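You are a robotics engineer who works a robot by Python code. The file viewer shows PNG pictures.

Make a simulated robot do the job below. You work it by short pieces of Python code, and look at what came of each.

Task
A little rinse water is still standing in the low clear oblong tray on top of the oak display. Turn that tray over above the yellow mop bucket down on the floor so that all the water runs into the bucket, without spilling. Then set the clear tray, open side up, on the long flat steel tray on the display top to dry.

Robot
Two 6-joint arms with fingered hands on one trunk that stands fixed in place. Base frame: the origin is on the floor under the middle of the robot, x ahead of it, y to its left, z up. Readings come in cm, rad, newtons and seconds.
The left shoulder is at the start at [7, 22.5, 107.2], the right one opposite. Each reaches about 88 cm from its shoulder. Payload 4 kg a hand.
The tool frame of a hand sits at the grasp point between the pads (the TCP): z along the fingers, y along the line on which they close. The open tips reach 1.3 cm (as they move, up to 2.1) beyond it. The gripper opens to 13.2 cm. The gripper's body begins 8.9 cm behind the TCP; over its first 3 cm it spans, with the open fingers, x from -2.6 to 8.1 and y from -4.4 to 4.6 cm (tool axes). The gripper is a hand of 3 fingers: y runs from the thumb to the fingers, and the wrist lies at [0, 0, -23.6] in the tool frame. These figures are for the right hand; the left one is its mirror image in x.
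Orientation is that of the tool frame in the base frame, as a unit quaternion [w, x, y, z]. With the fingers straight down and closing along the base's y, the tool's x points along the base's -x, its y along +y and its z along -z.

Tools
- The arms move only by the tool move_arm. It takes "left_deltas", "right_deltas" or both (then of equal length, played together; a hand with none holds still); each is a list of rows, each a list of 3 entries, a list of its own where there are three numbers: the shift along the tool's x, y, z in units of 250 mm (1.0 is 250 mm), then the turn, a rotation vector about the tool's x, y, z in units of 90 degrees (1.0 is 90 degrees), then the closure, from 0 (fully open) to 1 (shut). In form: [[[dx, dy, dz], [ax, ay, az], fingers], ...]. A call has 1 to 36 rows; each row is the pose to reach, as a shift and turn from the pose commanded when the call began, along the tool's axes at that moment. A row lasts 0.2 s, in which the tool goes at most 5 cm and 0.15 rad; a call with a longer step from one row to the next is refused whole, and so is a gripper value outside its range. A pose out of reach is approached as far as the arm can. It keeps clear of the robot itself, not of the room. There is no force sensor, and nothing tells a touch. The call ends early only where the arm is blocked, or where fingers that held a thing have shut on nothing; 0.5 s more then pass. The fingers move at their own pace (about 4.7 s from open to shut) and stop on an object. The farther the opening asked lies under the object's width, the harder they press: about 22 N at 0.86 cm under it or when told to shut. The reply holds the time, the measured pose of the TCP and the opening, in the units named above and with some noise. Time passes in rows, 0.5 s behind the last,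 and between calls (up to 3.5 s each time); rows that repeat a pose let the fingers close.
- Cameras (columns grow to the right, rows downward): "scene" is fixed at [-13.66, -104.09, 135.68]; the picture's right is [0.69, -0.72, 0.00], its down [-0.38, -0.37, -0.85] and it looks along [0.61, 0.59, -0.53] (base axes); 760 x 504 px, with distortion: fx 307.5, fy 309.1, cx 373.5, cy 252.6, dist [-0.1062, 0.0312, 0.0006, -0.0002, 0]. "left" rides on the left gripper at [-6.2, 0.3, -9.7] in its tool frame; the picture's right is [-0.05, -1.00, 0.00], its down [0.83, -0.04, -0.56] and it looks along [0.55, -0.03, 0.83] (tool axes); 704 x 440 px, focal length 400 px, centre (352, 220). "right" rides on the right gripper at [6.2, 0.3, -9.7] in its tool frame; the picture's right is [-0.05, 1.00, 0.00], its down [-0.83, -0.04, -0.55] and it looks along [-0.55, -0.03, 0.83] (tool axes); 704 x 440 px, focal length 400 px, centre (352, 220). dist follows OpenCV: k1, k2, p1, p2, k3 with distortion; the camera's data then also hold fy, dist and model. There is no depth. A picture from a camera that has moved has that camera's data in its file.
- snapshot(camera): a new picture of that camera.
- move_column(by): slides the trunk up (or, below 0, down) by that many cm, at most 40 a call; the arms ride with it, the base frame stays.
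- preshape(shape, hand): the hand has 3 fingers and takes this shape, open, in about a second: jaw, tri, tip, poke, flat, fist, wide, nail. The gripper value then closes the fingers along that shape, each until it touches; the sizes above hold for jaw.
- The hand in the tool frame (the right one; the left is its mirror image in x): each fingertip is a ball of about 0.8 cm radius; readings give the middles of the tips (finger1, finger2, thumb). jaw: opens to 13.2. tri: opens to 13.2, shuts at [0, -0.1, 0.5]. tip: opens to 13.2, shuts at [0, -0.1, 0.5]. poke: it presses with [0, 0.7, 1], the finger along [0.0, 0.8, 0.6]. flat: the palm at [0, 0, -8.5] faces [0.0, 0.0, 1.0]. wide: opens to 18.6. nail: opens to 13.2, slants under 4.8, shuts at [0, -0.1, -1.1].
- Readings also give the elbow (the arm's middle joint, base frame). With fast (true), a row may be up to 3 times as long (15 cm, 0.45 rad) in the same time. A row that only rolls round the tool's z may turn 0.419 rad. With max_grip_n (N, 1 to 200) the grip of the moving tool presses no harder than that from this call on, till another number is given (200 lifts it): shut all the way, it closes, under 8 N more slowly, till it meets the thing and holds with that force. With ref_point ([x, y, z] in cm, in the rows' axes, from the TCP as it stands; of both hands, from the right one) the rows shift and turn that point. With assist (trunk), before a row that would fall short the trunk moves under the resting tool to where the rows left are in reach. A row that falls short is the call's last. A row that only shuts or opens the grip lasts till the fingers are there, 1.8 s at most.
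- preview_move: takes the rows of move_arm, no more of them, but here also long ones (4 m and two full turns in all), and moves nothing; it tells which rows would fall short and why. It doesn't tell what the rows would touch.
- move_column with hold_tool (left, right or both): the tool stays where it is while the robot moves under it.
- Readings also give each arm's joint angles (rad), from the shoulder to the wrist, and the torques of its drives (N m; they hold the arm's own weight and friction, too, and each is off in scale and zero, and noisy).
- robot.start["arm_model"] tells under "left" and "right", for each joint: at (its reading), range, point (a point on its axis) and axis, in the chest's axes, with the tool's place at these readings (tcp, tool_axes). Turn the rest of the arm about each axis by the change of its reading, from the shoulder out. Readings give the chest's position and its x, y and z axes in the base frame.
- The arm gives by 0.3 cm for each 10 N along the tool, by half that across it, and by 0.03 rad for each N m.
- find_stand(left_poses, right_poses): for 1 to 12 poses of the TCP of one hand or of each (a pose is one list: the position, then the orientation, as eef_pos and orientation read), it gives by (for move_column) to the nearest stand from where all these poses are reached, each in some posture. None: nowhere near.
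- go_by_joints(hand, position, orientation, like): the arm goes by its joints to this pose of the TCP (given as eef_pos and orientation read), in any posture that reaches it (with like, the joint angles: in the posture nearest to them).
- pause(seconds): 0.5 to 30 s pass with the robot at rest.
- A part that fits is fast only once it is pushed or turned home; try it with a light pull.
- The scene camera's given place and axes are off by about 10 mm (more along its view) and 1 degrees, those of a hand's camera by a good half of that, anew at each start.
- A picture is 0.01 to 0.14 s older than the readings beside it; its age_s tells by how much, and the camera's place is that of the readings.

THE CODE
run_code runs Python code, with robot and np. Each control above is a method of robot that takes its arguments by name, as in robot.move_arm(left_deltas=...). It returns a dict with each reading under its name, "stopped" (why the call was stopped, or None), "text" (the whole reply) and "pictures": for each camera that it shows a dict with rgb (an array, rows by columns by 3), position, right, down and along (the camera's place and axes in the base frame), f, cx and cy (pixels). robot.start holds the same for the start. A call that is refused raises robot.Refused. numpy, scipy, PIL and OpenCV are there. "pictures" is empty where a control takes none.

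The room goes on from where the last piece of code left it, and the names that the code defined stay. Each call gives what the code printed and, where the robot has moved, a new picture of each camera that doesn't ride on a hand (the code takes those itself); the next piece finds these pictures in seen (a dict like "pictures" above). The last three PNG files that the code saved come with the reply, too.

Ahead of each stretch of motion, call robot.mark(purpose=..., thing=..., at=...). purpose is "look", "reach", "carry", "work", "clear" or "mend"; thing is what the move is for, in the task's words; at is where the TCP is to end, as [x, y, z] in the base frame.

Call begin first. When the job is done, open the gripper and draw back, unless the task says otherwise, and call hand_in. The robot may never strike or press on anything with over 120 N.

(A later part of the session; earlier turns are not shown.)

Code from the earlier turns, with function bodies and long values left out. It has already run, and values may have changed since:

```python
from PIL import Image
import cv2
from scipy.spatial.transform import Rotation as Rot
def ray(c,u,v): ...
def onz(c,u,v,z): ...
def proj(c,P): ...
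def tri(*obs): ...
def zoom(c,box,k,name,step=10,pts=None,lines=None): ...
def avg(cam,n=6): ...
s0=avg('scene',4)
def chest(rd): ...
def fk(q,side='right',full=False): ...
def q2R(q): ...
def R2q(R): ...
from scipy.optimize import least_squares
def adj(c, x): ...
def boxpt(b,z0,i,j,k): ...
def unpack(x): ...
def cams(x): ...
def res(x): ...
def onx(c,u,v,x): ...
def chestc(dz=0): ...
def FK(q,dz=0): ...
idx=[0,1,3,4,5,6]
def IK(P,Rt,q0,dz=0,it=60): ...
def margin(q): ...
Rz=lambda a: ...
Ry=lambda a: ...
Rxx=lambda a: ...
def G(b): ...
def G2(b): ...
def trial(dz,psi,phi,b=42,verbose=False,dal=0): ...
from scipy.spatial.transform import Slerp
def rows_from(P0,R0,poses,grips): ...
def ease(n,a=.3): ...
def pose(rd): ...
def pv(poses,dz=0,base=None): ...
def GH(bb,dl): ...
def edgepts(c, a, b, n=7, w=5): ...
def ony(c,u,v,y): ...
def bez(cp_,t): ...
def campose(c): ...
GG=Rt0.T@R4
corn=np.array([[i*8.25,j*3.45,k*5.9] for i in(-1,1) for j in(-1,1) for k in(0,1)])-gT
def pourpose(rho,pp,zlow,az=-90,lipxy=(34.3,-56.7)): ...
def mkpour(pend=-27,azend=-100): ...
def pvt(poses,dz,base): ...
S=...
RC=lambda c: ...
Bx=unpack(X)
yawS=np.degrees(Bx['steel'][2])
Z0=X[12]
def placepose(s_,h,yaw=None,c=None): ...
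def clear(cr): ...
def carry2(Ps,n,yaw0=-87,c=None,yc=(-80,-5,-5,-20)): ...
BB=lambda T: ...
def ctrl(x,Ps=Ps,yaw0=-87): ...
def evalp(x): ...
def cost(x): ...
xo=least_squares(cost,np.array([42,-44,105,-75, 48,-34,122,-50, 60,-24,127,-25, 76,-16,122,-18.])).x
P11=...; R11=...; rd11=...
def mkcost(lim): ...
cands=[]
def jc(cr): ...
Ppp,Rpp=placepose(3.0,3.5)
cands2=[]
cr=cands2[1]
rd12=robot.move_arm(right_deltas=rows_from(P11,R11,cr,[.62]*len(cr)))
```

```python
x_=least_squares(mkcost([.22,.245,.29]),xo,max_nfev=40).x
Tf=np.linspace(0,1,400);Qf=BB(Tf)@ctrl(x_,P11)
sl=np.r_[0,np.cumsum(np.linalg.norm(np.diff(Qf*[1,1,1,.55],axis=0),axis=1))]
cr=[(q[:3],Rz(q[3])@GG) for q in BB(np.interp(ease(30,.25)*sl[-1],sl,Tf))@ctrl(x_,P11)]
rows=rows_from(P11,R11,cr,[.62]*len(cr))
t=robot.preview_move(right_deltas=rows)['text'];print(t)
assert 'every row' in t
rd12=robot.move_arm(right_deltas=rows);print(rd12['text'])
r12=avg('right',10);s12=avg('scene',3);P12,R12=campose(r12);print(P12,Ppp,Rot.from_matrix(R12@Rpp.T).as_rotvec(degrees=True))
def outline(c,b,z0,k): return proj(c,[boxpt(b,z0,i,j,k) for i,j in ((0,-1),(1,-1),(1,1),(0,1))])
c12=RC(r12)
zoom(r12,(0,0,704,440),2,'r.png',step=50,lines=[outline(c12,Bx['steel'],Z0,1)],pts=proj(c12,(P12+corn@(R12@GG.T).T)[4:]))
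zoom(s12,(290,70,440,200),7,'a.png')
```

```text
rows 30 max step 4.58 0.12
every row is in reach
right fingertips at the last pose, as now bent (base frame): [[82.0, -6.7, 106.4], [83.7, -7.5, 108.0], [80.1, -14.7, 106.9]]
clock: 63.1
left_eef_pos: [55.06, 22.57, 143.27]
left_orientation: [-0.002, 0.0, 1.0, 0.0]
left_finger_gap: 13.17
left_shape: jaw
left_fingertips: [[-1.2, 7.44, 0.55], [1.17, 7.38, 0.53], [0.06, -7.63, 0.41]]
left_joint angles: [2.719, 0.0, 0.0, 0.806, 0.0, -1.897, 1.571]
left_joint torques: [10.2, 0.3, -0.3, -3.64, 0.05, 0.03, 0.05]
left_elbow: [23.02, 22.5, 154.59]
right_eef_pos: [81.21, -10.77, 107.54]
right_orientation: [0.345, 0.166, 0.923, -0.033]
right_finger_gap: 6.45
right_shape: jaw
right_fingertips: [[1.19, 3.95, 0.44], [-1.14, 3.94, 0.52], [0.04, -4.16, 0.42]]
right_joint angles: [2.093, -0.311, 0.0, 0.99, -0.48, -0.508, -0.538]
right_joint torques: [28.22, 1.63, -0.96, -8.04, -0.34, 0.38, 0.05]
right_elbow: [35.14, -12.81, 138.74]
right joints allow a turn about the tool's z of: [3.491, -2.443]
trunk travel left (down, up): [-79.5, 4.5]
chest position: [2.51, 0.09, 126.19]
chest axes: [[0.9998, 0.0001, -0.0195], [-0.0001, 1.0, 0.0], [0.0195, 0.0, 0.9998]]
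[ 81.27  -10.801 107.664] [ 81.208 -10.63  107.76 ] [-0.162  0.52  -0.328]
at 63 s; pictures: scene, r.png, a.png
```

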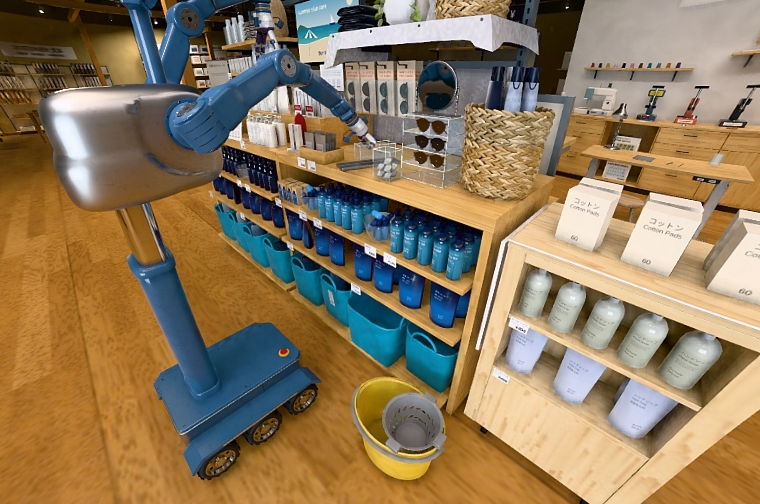

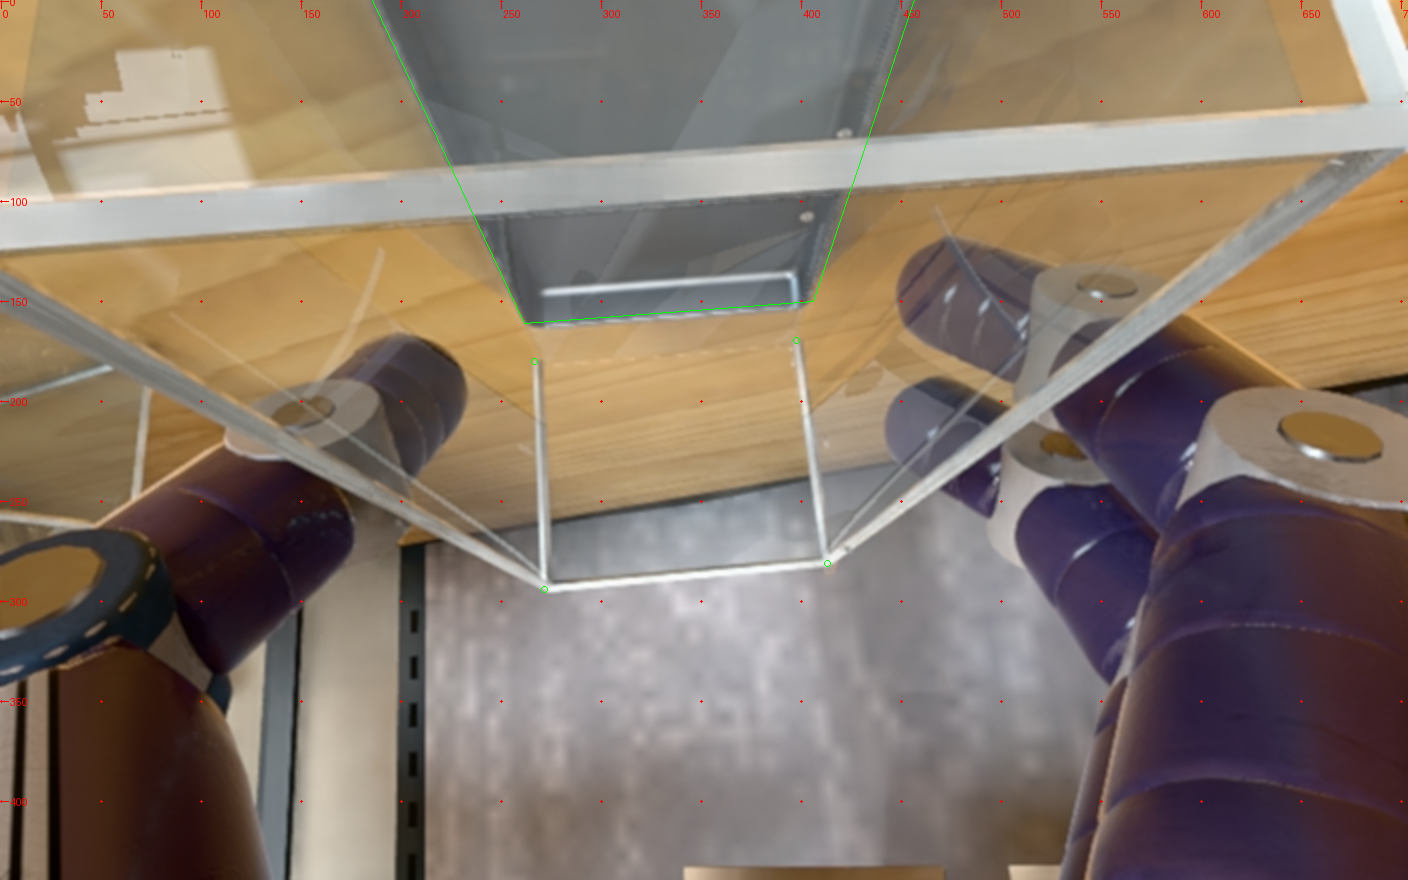

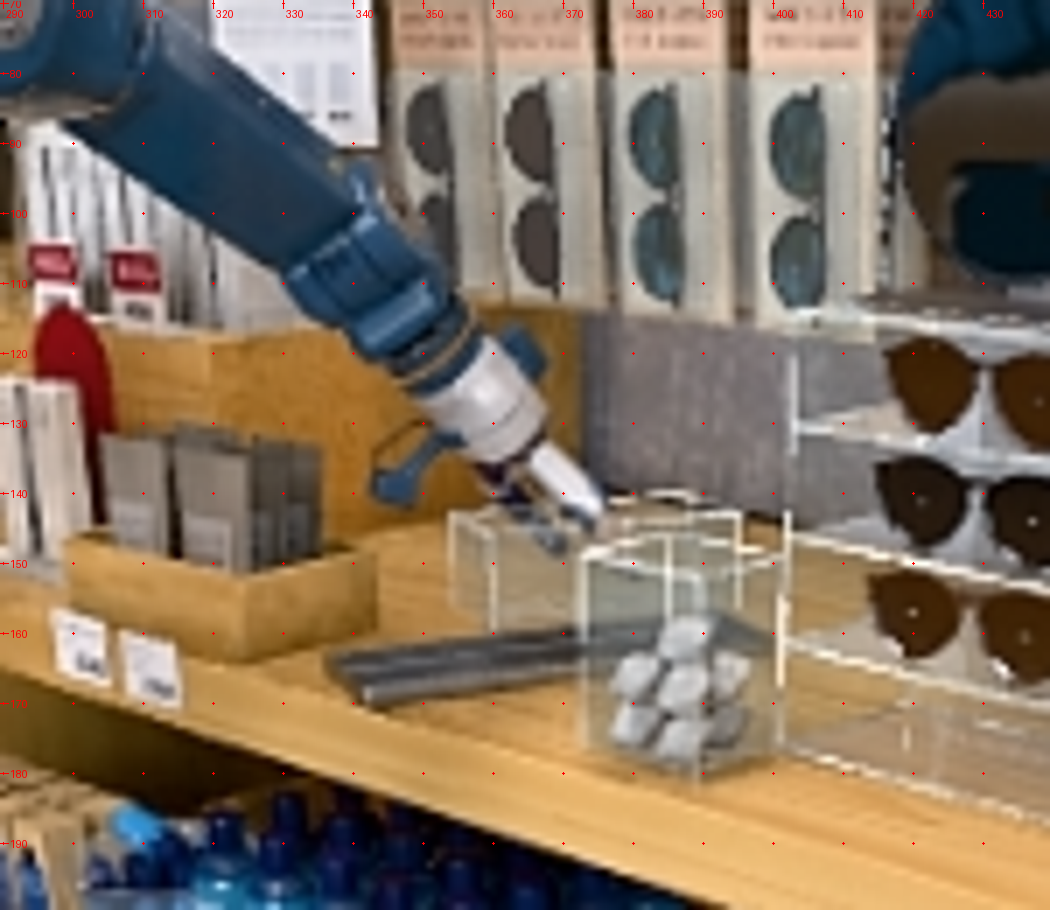

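```python
Pt,Rt_=placepose(2.9,0.03)
Pt=Pt-0.05*Rz(yawS)[:,1]
sl_=Slerp([0,1],Rot.from_matrix([R12,Rt_]))
zf=np.array([.08,.25,.45,.63,.78,.89,.96,1.0])
poses=[]
for f in zf:
    g=min(1,f/.5)
    poses.append((np.r_[P12[:2]+(Pt-P12)[:2]*g,P12[2]+(Pt-P12)[2]*f],sl_(g).as_matrix()))
rows=rows_from(P12,R12,poses,[.62]*len(poses))
t=robot.preview_move(right_deltas=rows)['text'];print(t)
assert 'every row' in t
rd13=robot.move_arm(right_deltas=rows);print(rd13['text'])
r13=avg('right',10);s13=avg('scene',3);P13,R13=campose(r13);print(P13,Pt,Rot.from_matrix(R13@Rt_.T).as_rotvec(degrees=True))
c13=RC(r13)
zoom(r13,(0,0,704,440),2,'r.png',step=50,lines=[outline(c13,Bx['steel'],Z0,1)],pts=proj(c13,(P13+corn@(R13@GG.T).T)[4:]))
zoom(r13,(220,100,460,260),6,'b.png',step=50)
zoom(s13,(290,70,440,200),7,'a.png')
```

```text
rows 8 max step 0.68 0.004
every row is in reach
right fingertips at the last pose, as now bent (base frame): [[81.8, -6.5, 103.1], [83.5, -7.3, 104.7], [80.0, -14.6, 103.5]]
clock: 65.0
left_eef_pos: [54.73, 22.51, 143.22]
left_orientation: [-0.001, 0.0, 1.0, 0.0]
left_finger_gap: 13.17
left_shape: jaw
left_fingertips: [[-1.2, 7.44, 0.55], [1.17, 7.38, 0.53], [0.06, -7.63, 0.41]]
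left_joint angles: [2.719, 0.0, 0.0, 0.808, 0.0, -1.897, 1.571]
left_joint torques: [10.83, 0.11, 0.02, -3.32, 0.06, 0.04, 0.05]
left_elbow: [23.02, 22.5, 154.59]
right_eef_pos: [81.05, -10.52, 104.59]
right_orientation: [0.352, 0.164, 0.921, -0.031]
right_finger_gap: 6.45
right_shape: jaw
right_fingertips: [[1.19, 3.95, 0.44], [-1.14, 3.94, 0.52], [0.04, -4.16, 0.42]]
right_joint angles: [2.04, -0.312, 0.0, 1.004, -0.583, -0.445, -0.435]
right_joint torques: [21.6, 1.9, -1.06, -4.81, 0.15, -0.08, 0.13]
right_elbow: [35.7, -12.82, 137.38]
right joints allow a turn about the tool's z of: [3.491, -2.443]
trunk travel left (down, up): [-79.5, 4.5]
chest position: [2.33, 0.05, 126.15]
chest axes: [[0.9998, 0.0, -0.0182], [-0.0001, 1.0, -0.0001], [0.0182, 0.0001, 0.9998]]
[ 81.094 -10.462 104.506] [ 81.096 -10.638 104.29 ] [ 0.003 -0.265  0.276]
at 65 s; pictures: scene, r.png, b.png, a.png
```

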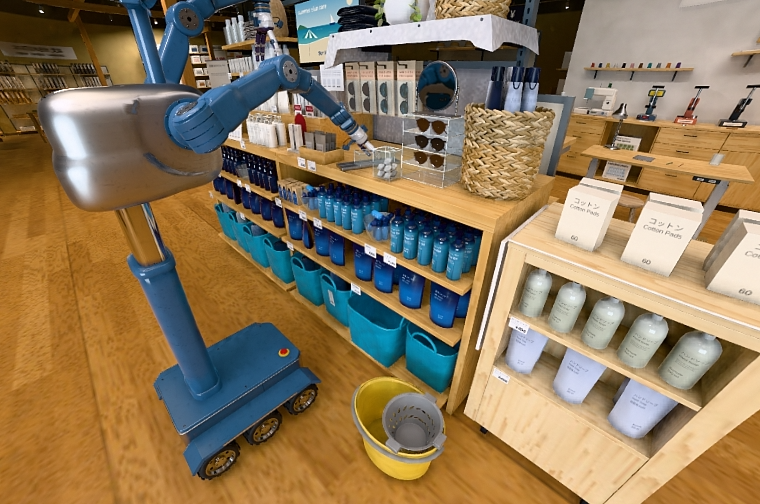

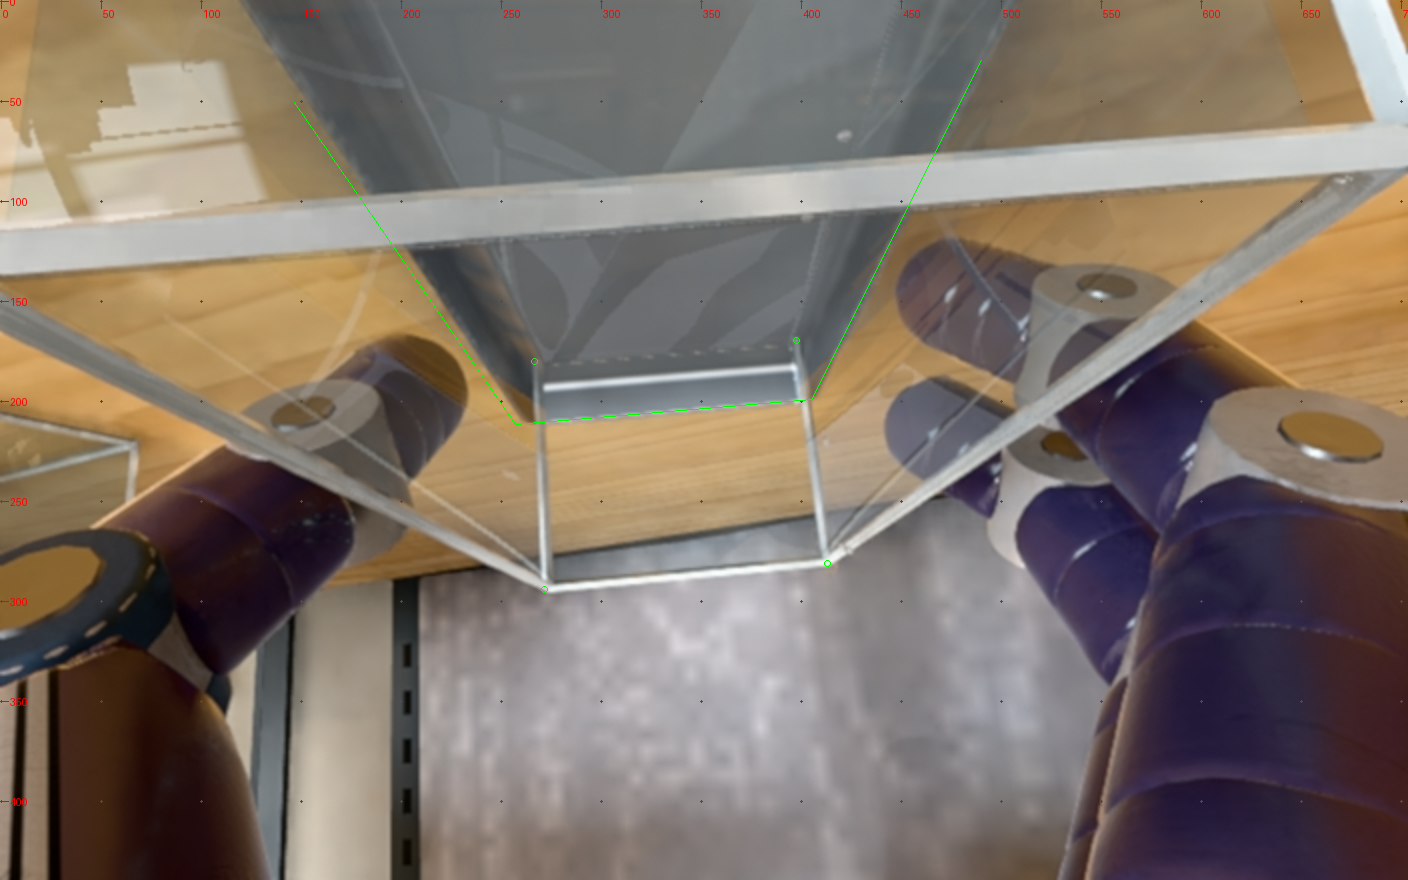

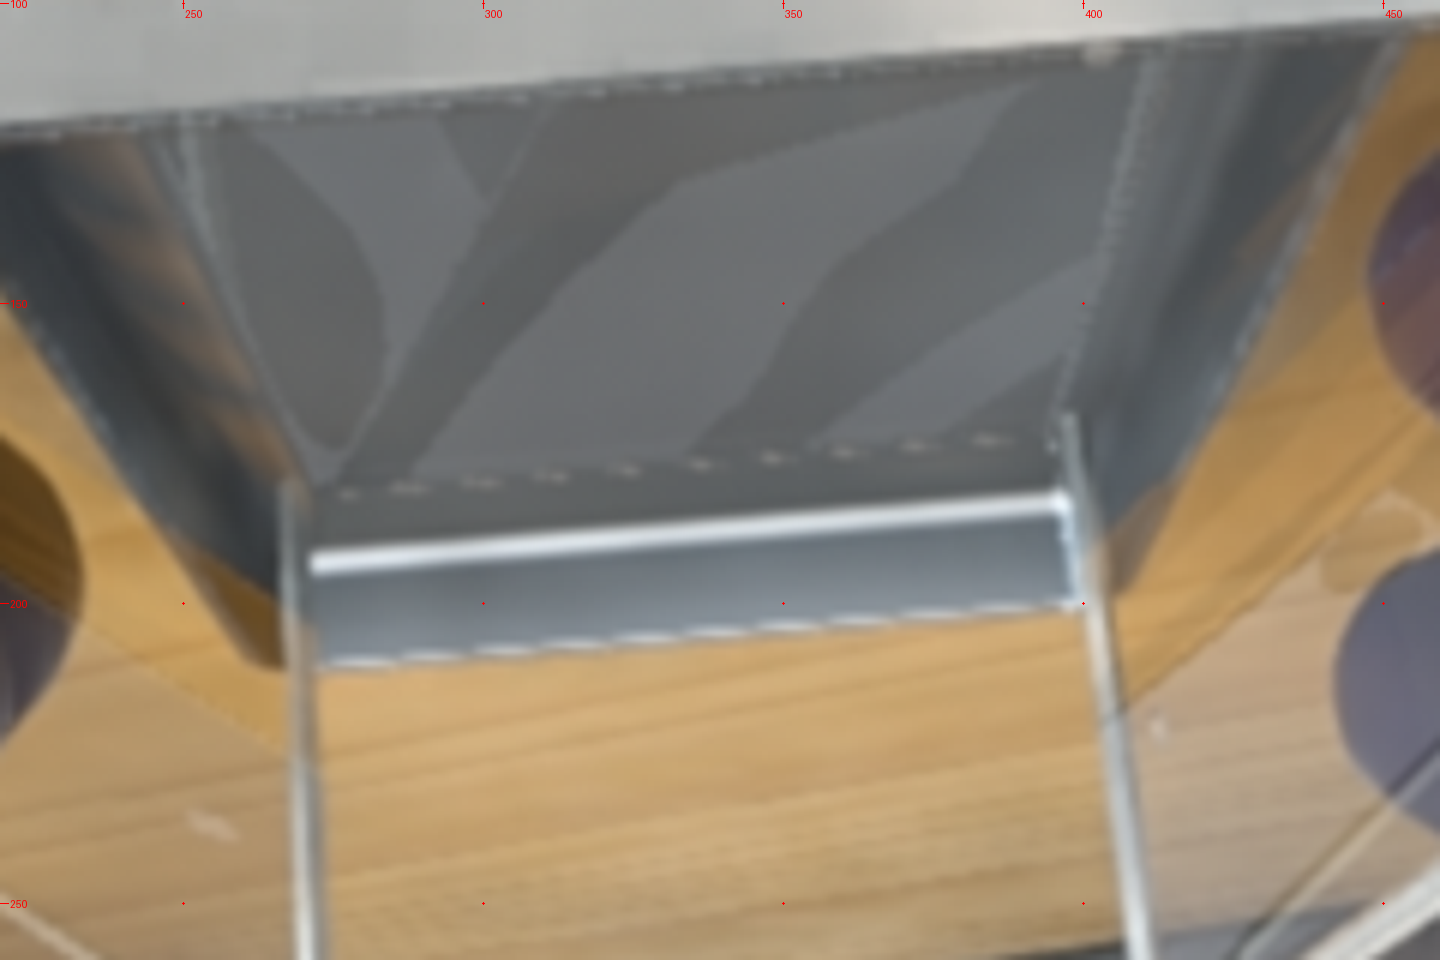

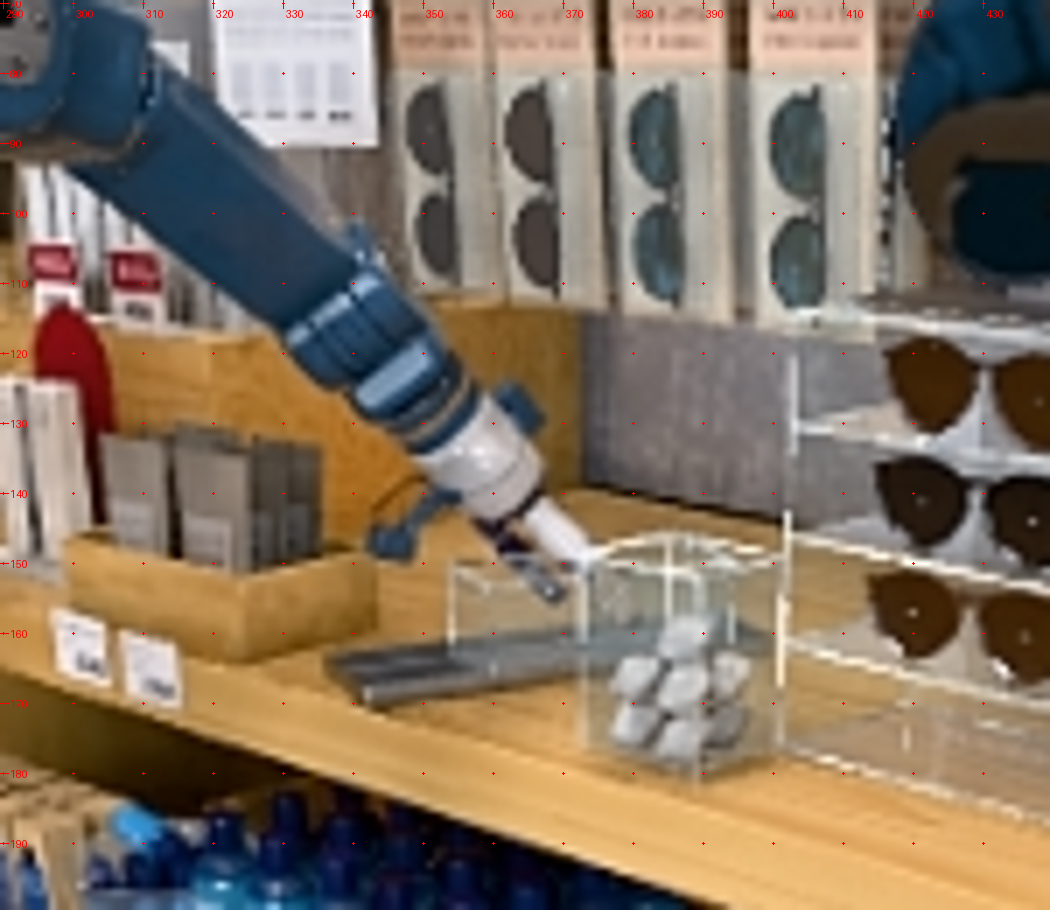

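```python
Pend=np.array([64,-22,120.])
robot.mark(purpose='clear',thing='clear tray on the long flat steel tray',at=Pend.tolist())
Tf=np.linspace(0,1,300);cp_=[Pt,Pt+[0,0,8],Pt+[0,-.5,15],[74,-18,121],Pend]
Qf=np.array([bez(cp_,t) for t in Tf]);sl=np.r_[0,np.cumsum(np.linalg.norm(np.diff(Qf,axis=0),axis=1))]
path=[bez(cp_,t) for t in np.interp(ease(15,.4)*sl[-1],sl,Tf)]
print(np.round([(p_-Pt)@Rz(yawS) for p_ in path],1).tolist())
poses=[(Pt,Rt_)]+[(p_,Rt_) for p_ in path]
rows=rows_from(Pt,Rt_,poses,[.27]+list(np.maximum(0,np.linspace(.24,-.15,len(path)))))
t=robot.preview_move(right_deltas=rows)['text'];print(t)
assert 'every row' in t
rd14=robot.move_arm(right_deltas=rows);print(rd14['text'])
r14=avg('right',6);s14=avg('scene',4)
zoom(r14,(0,0,704,440),2,'r.png',step=100)
zoom(s14,(320,120,430,195),12,'a.png')
```

```text
[[0.0, -0.0, 0.1], [0.0, -0.0, 0.6], [0.0, -0.0, 1.9], [-0.0, -0.1, 4.1], [-0.1, -0.5, 7.0], [-0.6, -1.6, 10.2], [-1.6, -3.6, 12.8], [-3.1, -6.2, 14.5], [-4.8, -9.1, 15.5], [-6.8, -11.8, 15.9], [-8.7, -14.1, 15.9], [-10.1, -15.7, 15.9], [-11.0, -16.6, 15.8], [-11.4, -17.0, 15.7], [-11.4, -17.0, 15.7]]
rows 16 max step 3.47 0
every row is in reach
right fingertips at the last pose, as now bent (base frame): [[64.7, -17.9, 118.7], [66.4, -18.7, 120.3], [62.8, -26.0, 119.1]]
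clock: 70.6
left_eef_pos: [55.03, 22.49, 143.27]
left_orientation: [-0.001, 0.0, 1.0, 0.0]
left_finger_gap: 13.17
left_shape: jaw
left_fingertips: [[-1.2, 7.44, 0.55], [1.17, 7.38, 0.53], [0.06, -7.63, 0.41]]
left_joint angles: [2.719, 0.0, 0.0, 0.806, 0.0, -1.897, 1.571]
left_joint torques: [10.62, -0.26, -0.13, -3.12, 0.06, 0.05, 0.04]
left_elbow: [23.0, 22.53, 154.35]
right_eef_pos: [63.82, -21.84, 119.5]
right_orientation: [0.352, 0.165, 0.921, -0.031]
right_finger_gap: 13.18
right_shape: jaw
right_fingertips: [[1.2, 7.38, 0.58], [-1.22, 7.4, 0.5], [0.02, -7.53, 0.38]]
right_joint angles: [2.833, -0.195, 0.0, 1.932, -0.337, -0.211, -0.784]
right_joint torques: [15.95, 0.94, -0.43, -7.14, -0.07, 0.15, 0.05]
right_elbow: [19.47, -16.08, 155.65]
right joints allow a turn about the tool's z of: [3.665, -2.269]
trunk travel left (down, up): [-79.5, 4.5]
chest position: [2.55, -0.04, 126.23]
chest axes: [[0.9998, 0.0, -0.0191], [0.0, 1.0, -0.0001], [0.0191, 0.0001, 0.9998]]
at 71 s; pictures: scene, r.png, a.png
```

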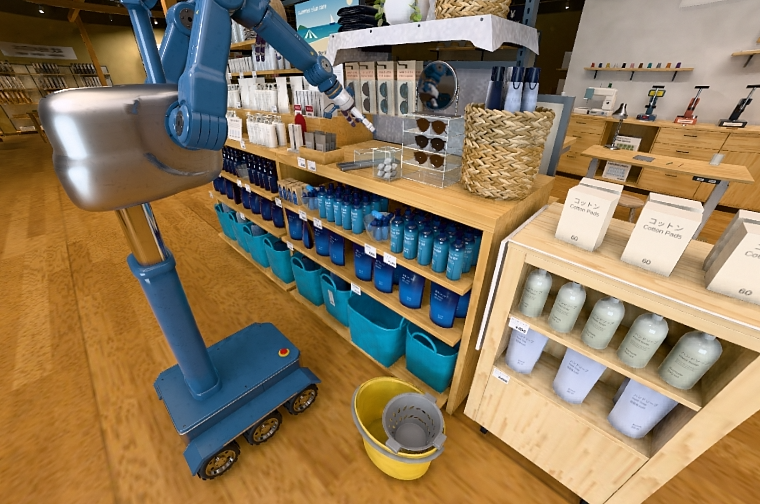

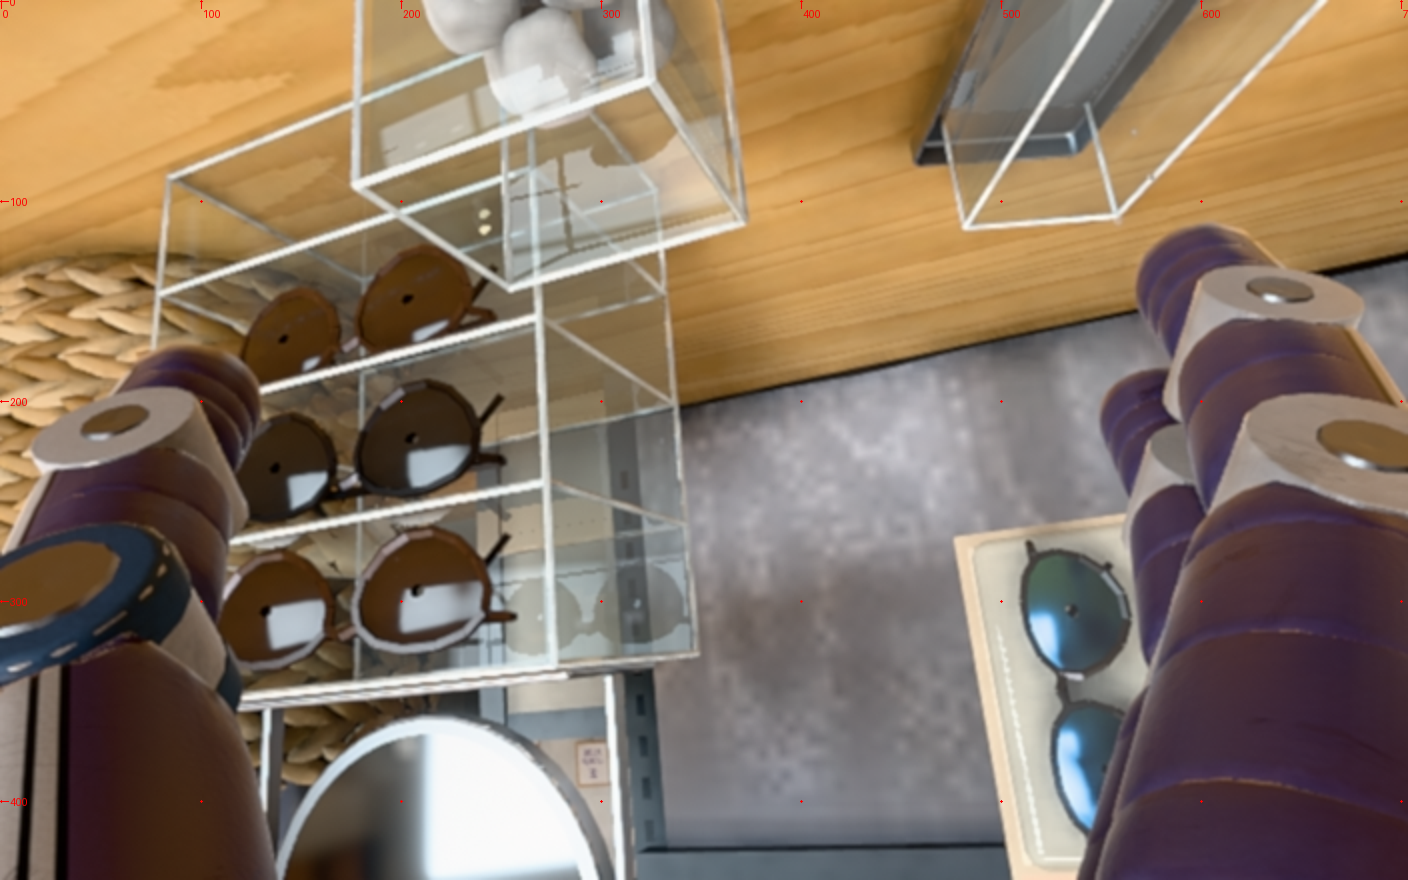

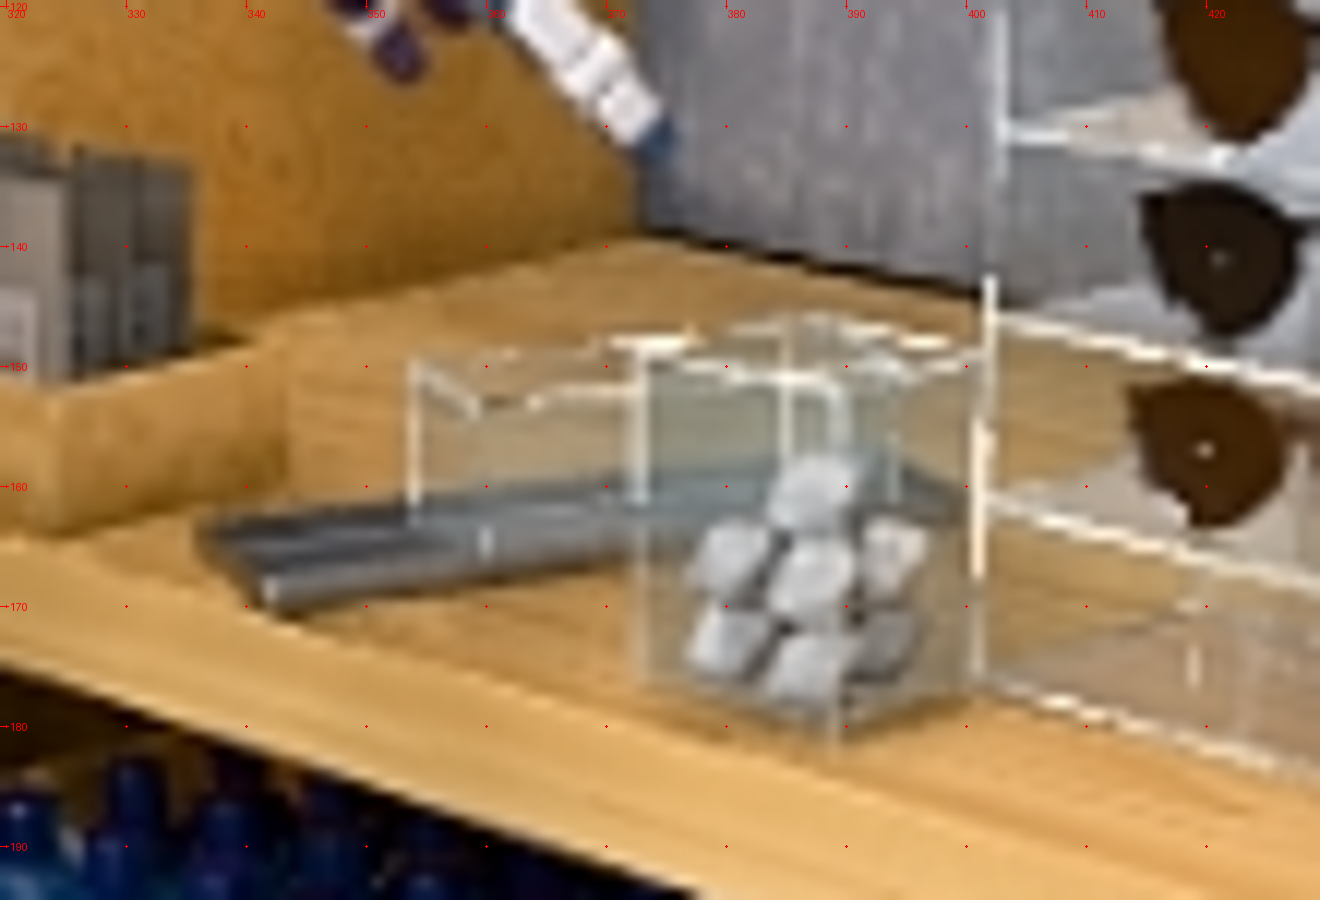

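```python
c14=RC(r14)
ob=[(c14,(1,-1,1),482.5,113.5),(c14,(1,1,1),558,108.3),(c14,(1,1,0),543.5,52),(S,(-1,1,1),354,149.7),(S,(-1,-1,1),359.8,154),(S,(1,1,1),386.5,146),(S,(1,-1,1),394.3,150)]
def cpt(x,c): return x[:3]+Rot.from_euler('zyx',x[3:],degrees=True).as_matrix()@np.array([c[0]*8.15,c[1]*3.4,c[2]*5.85])
f=least_squares(lambda x:np.concatenate([proj(c,cpt(x,k))[0]-[u,v] for c,k,u,v in ob]),[81,-10.6,100.3,-22.5,0,0])
print(f.x,f.fun.round(1),(f.x[:3]-np.r_[Bx['steel'][:2],Z0])@Rz(yawS))
d=np.abs(cv2.GaussianBlur(s14['rgb'],(3,3),0).astype(int)-cv2.GaussianBlur(s0['rgb'],(3,3),0)).max(2)
Image.fromarray(np.clip(d*4,0,255).astype(np.uint8)).resize((1520,1008)).save('d.png')
l14=avg('left',3);zoom(l14,(504,0,704,150),5,'l.png',step=100)
```

```text
[ 81.252 -10.515 100.439 -21.289  -0.826   0.469] [-0.2 -0.1  0.  -0.4  0.2  0.2 -0.2  0.3 -0.1 -0.4  0.9 -0.1  0.1 -0.8] [2.855 0.187 0.307]
at 71 s; pictures: d.png, l.png
```

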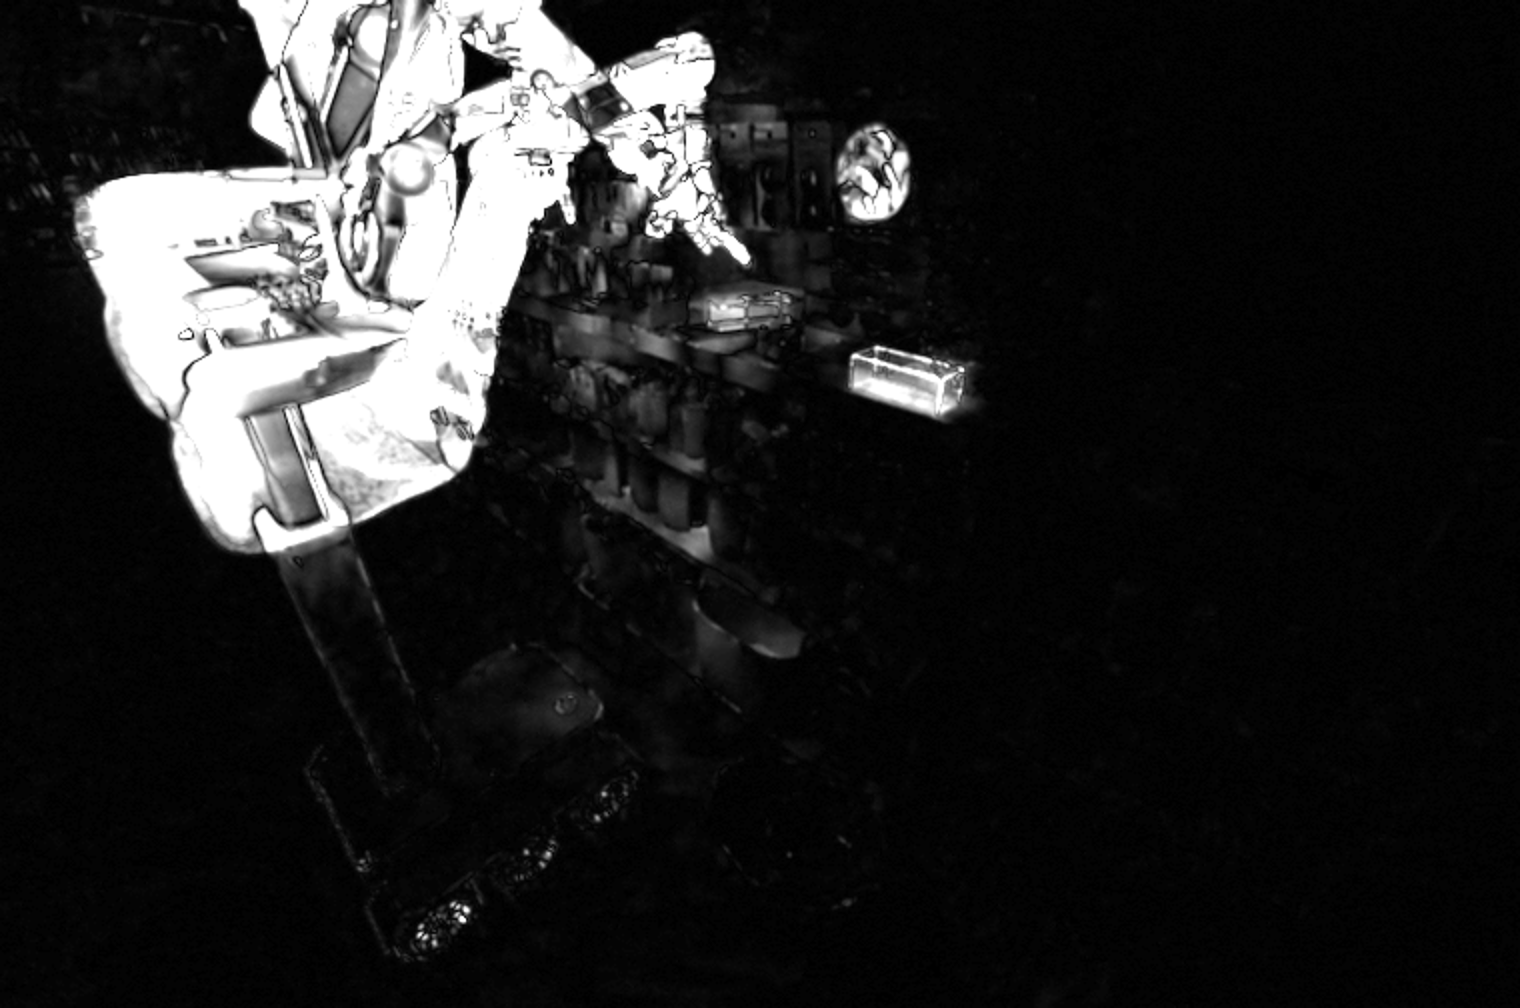

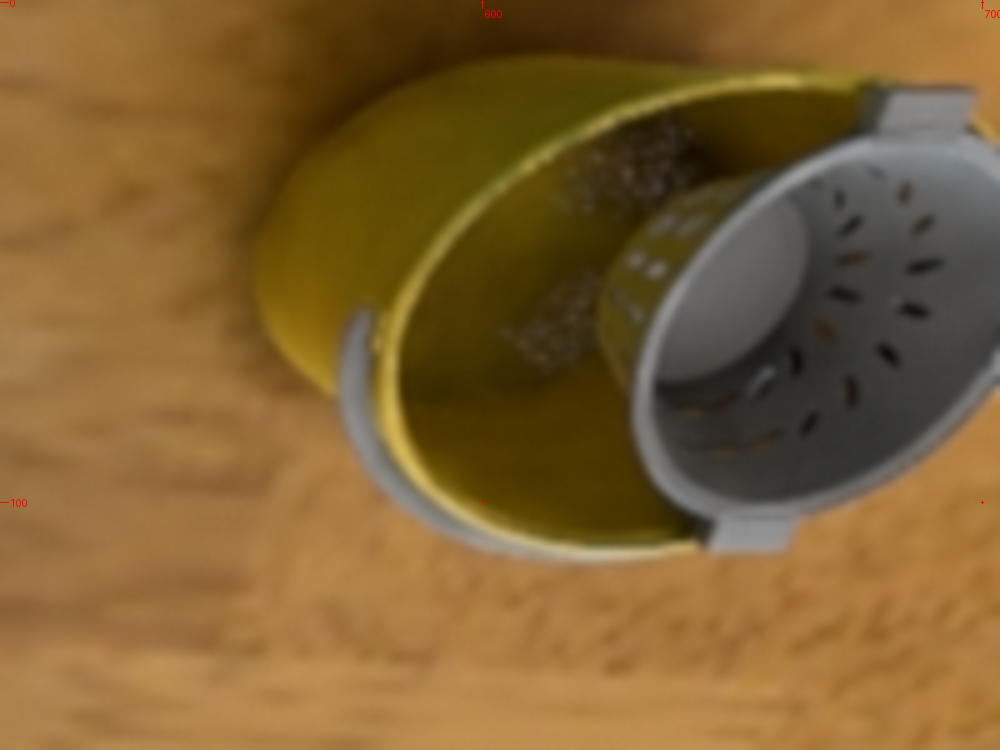

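Request:
hand_in()

```text
Handed in.
```

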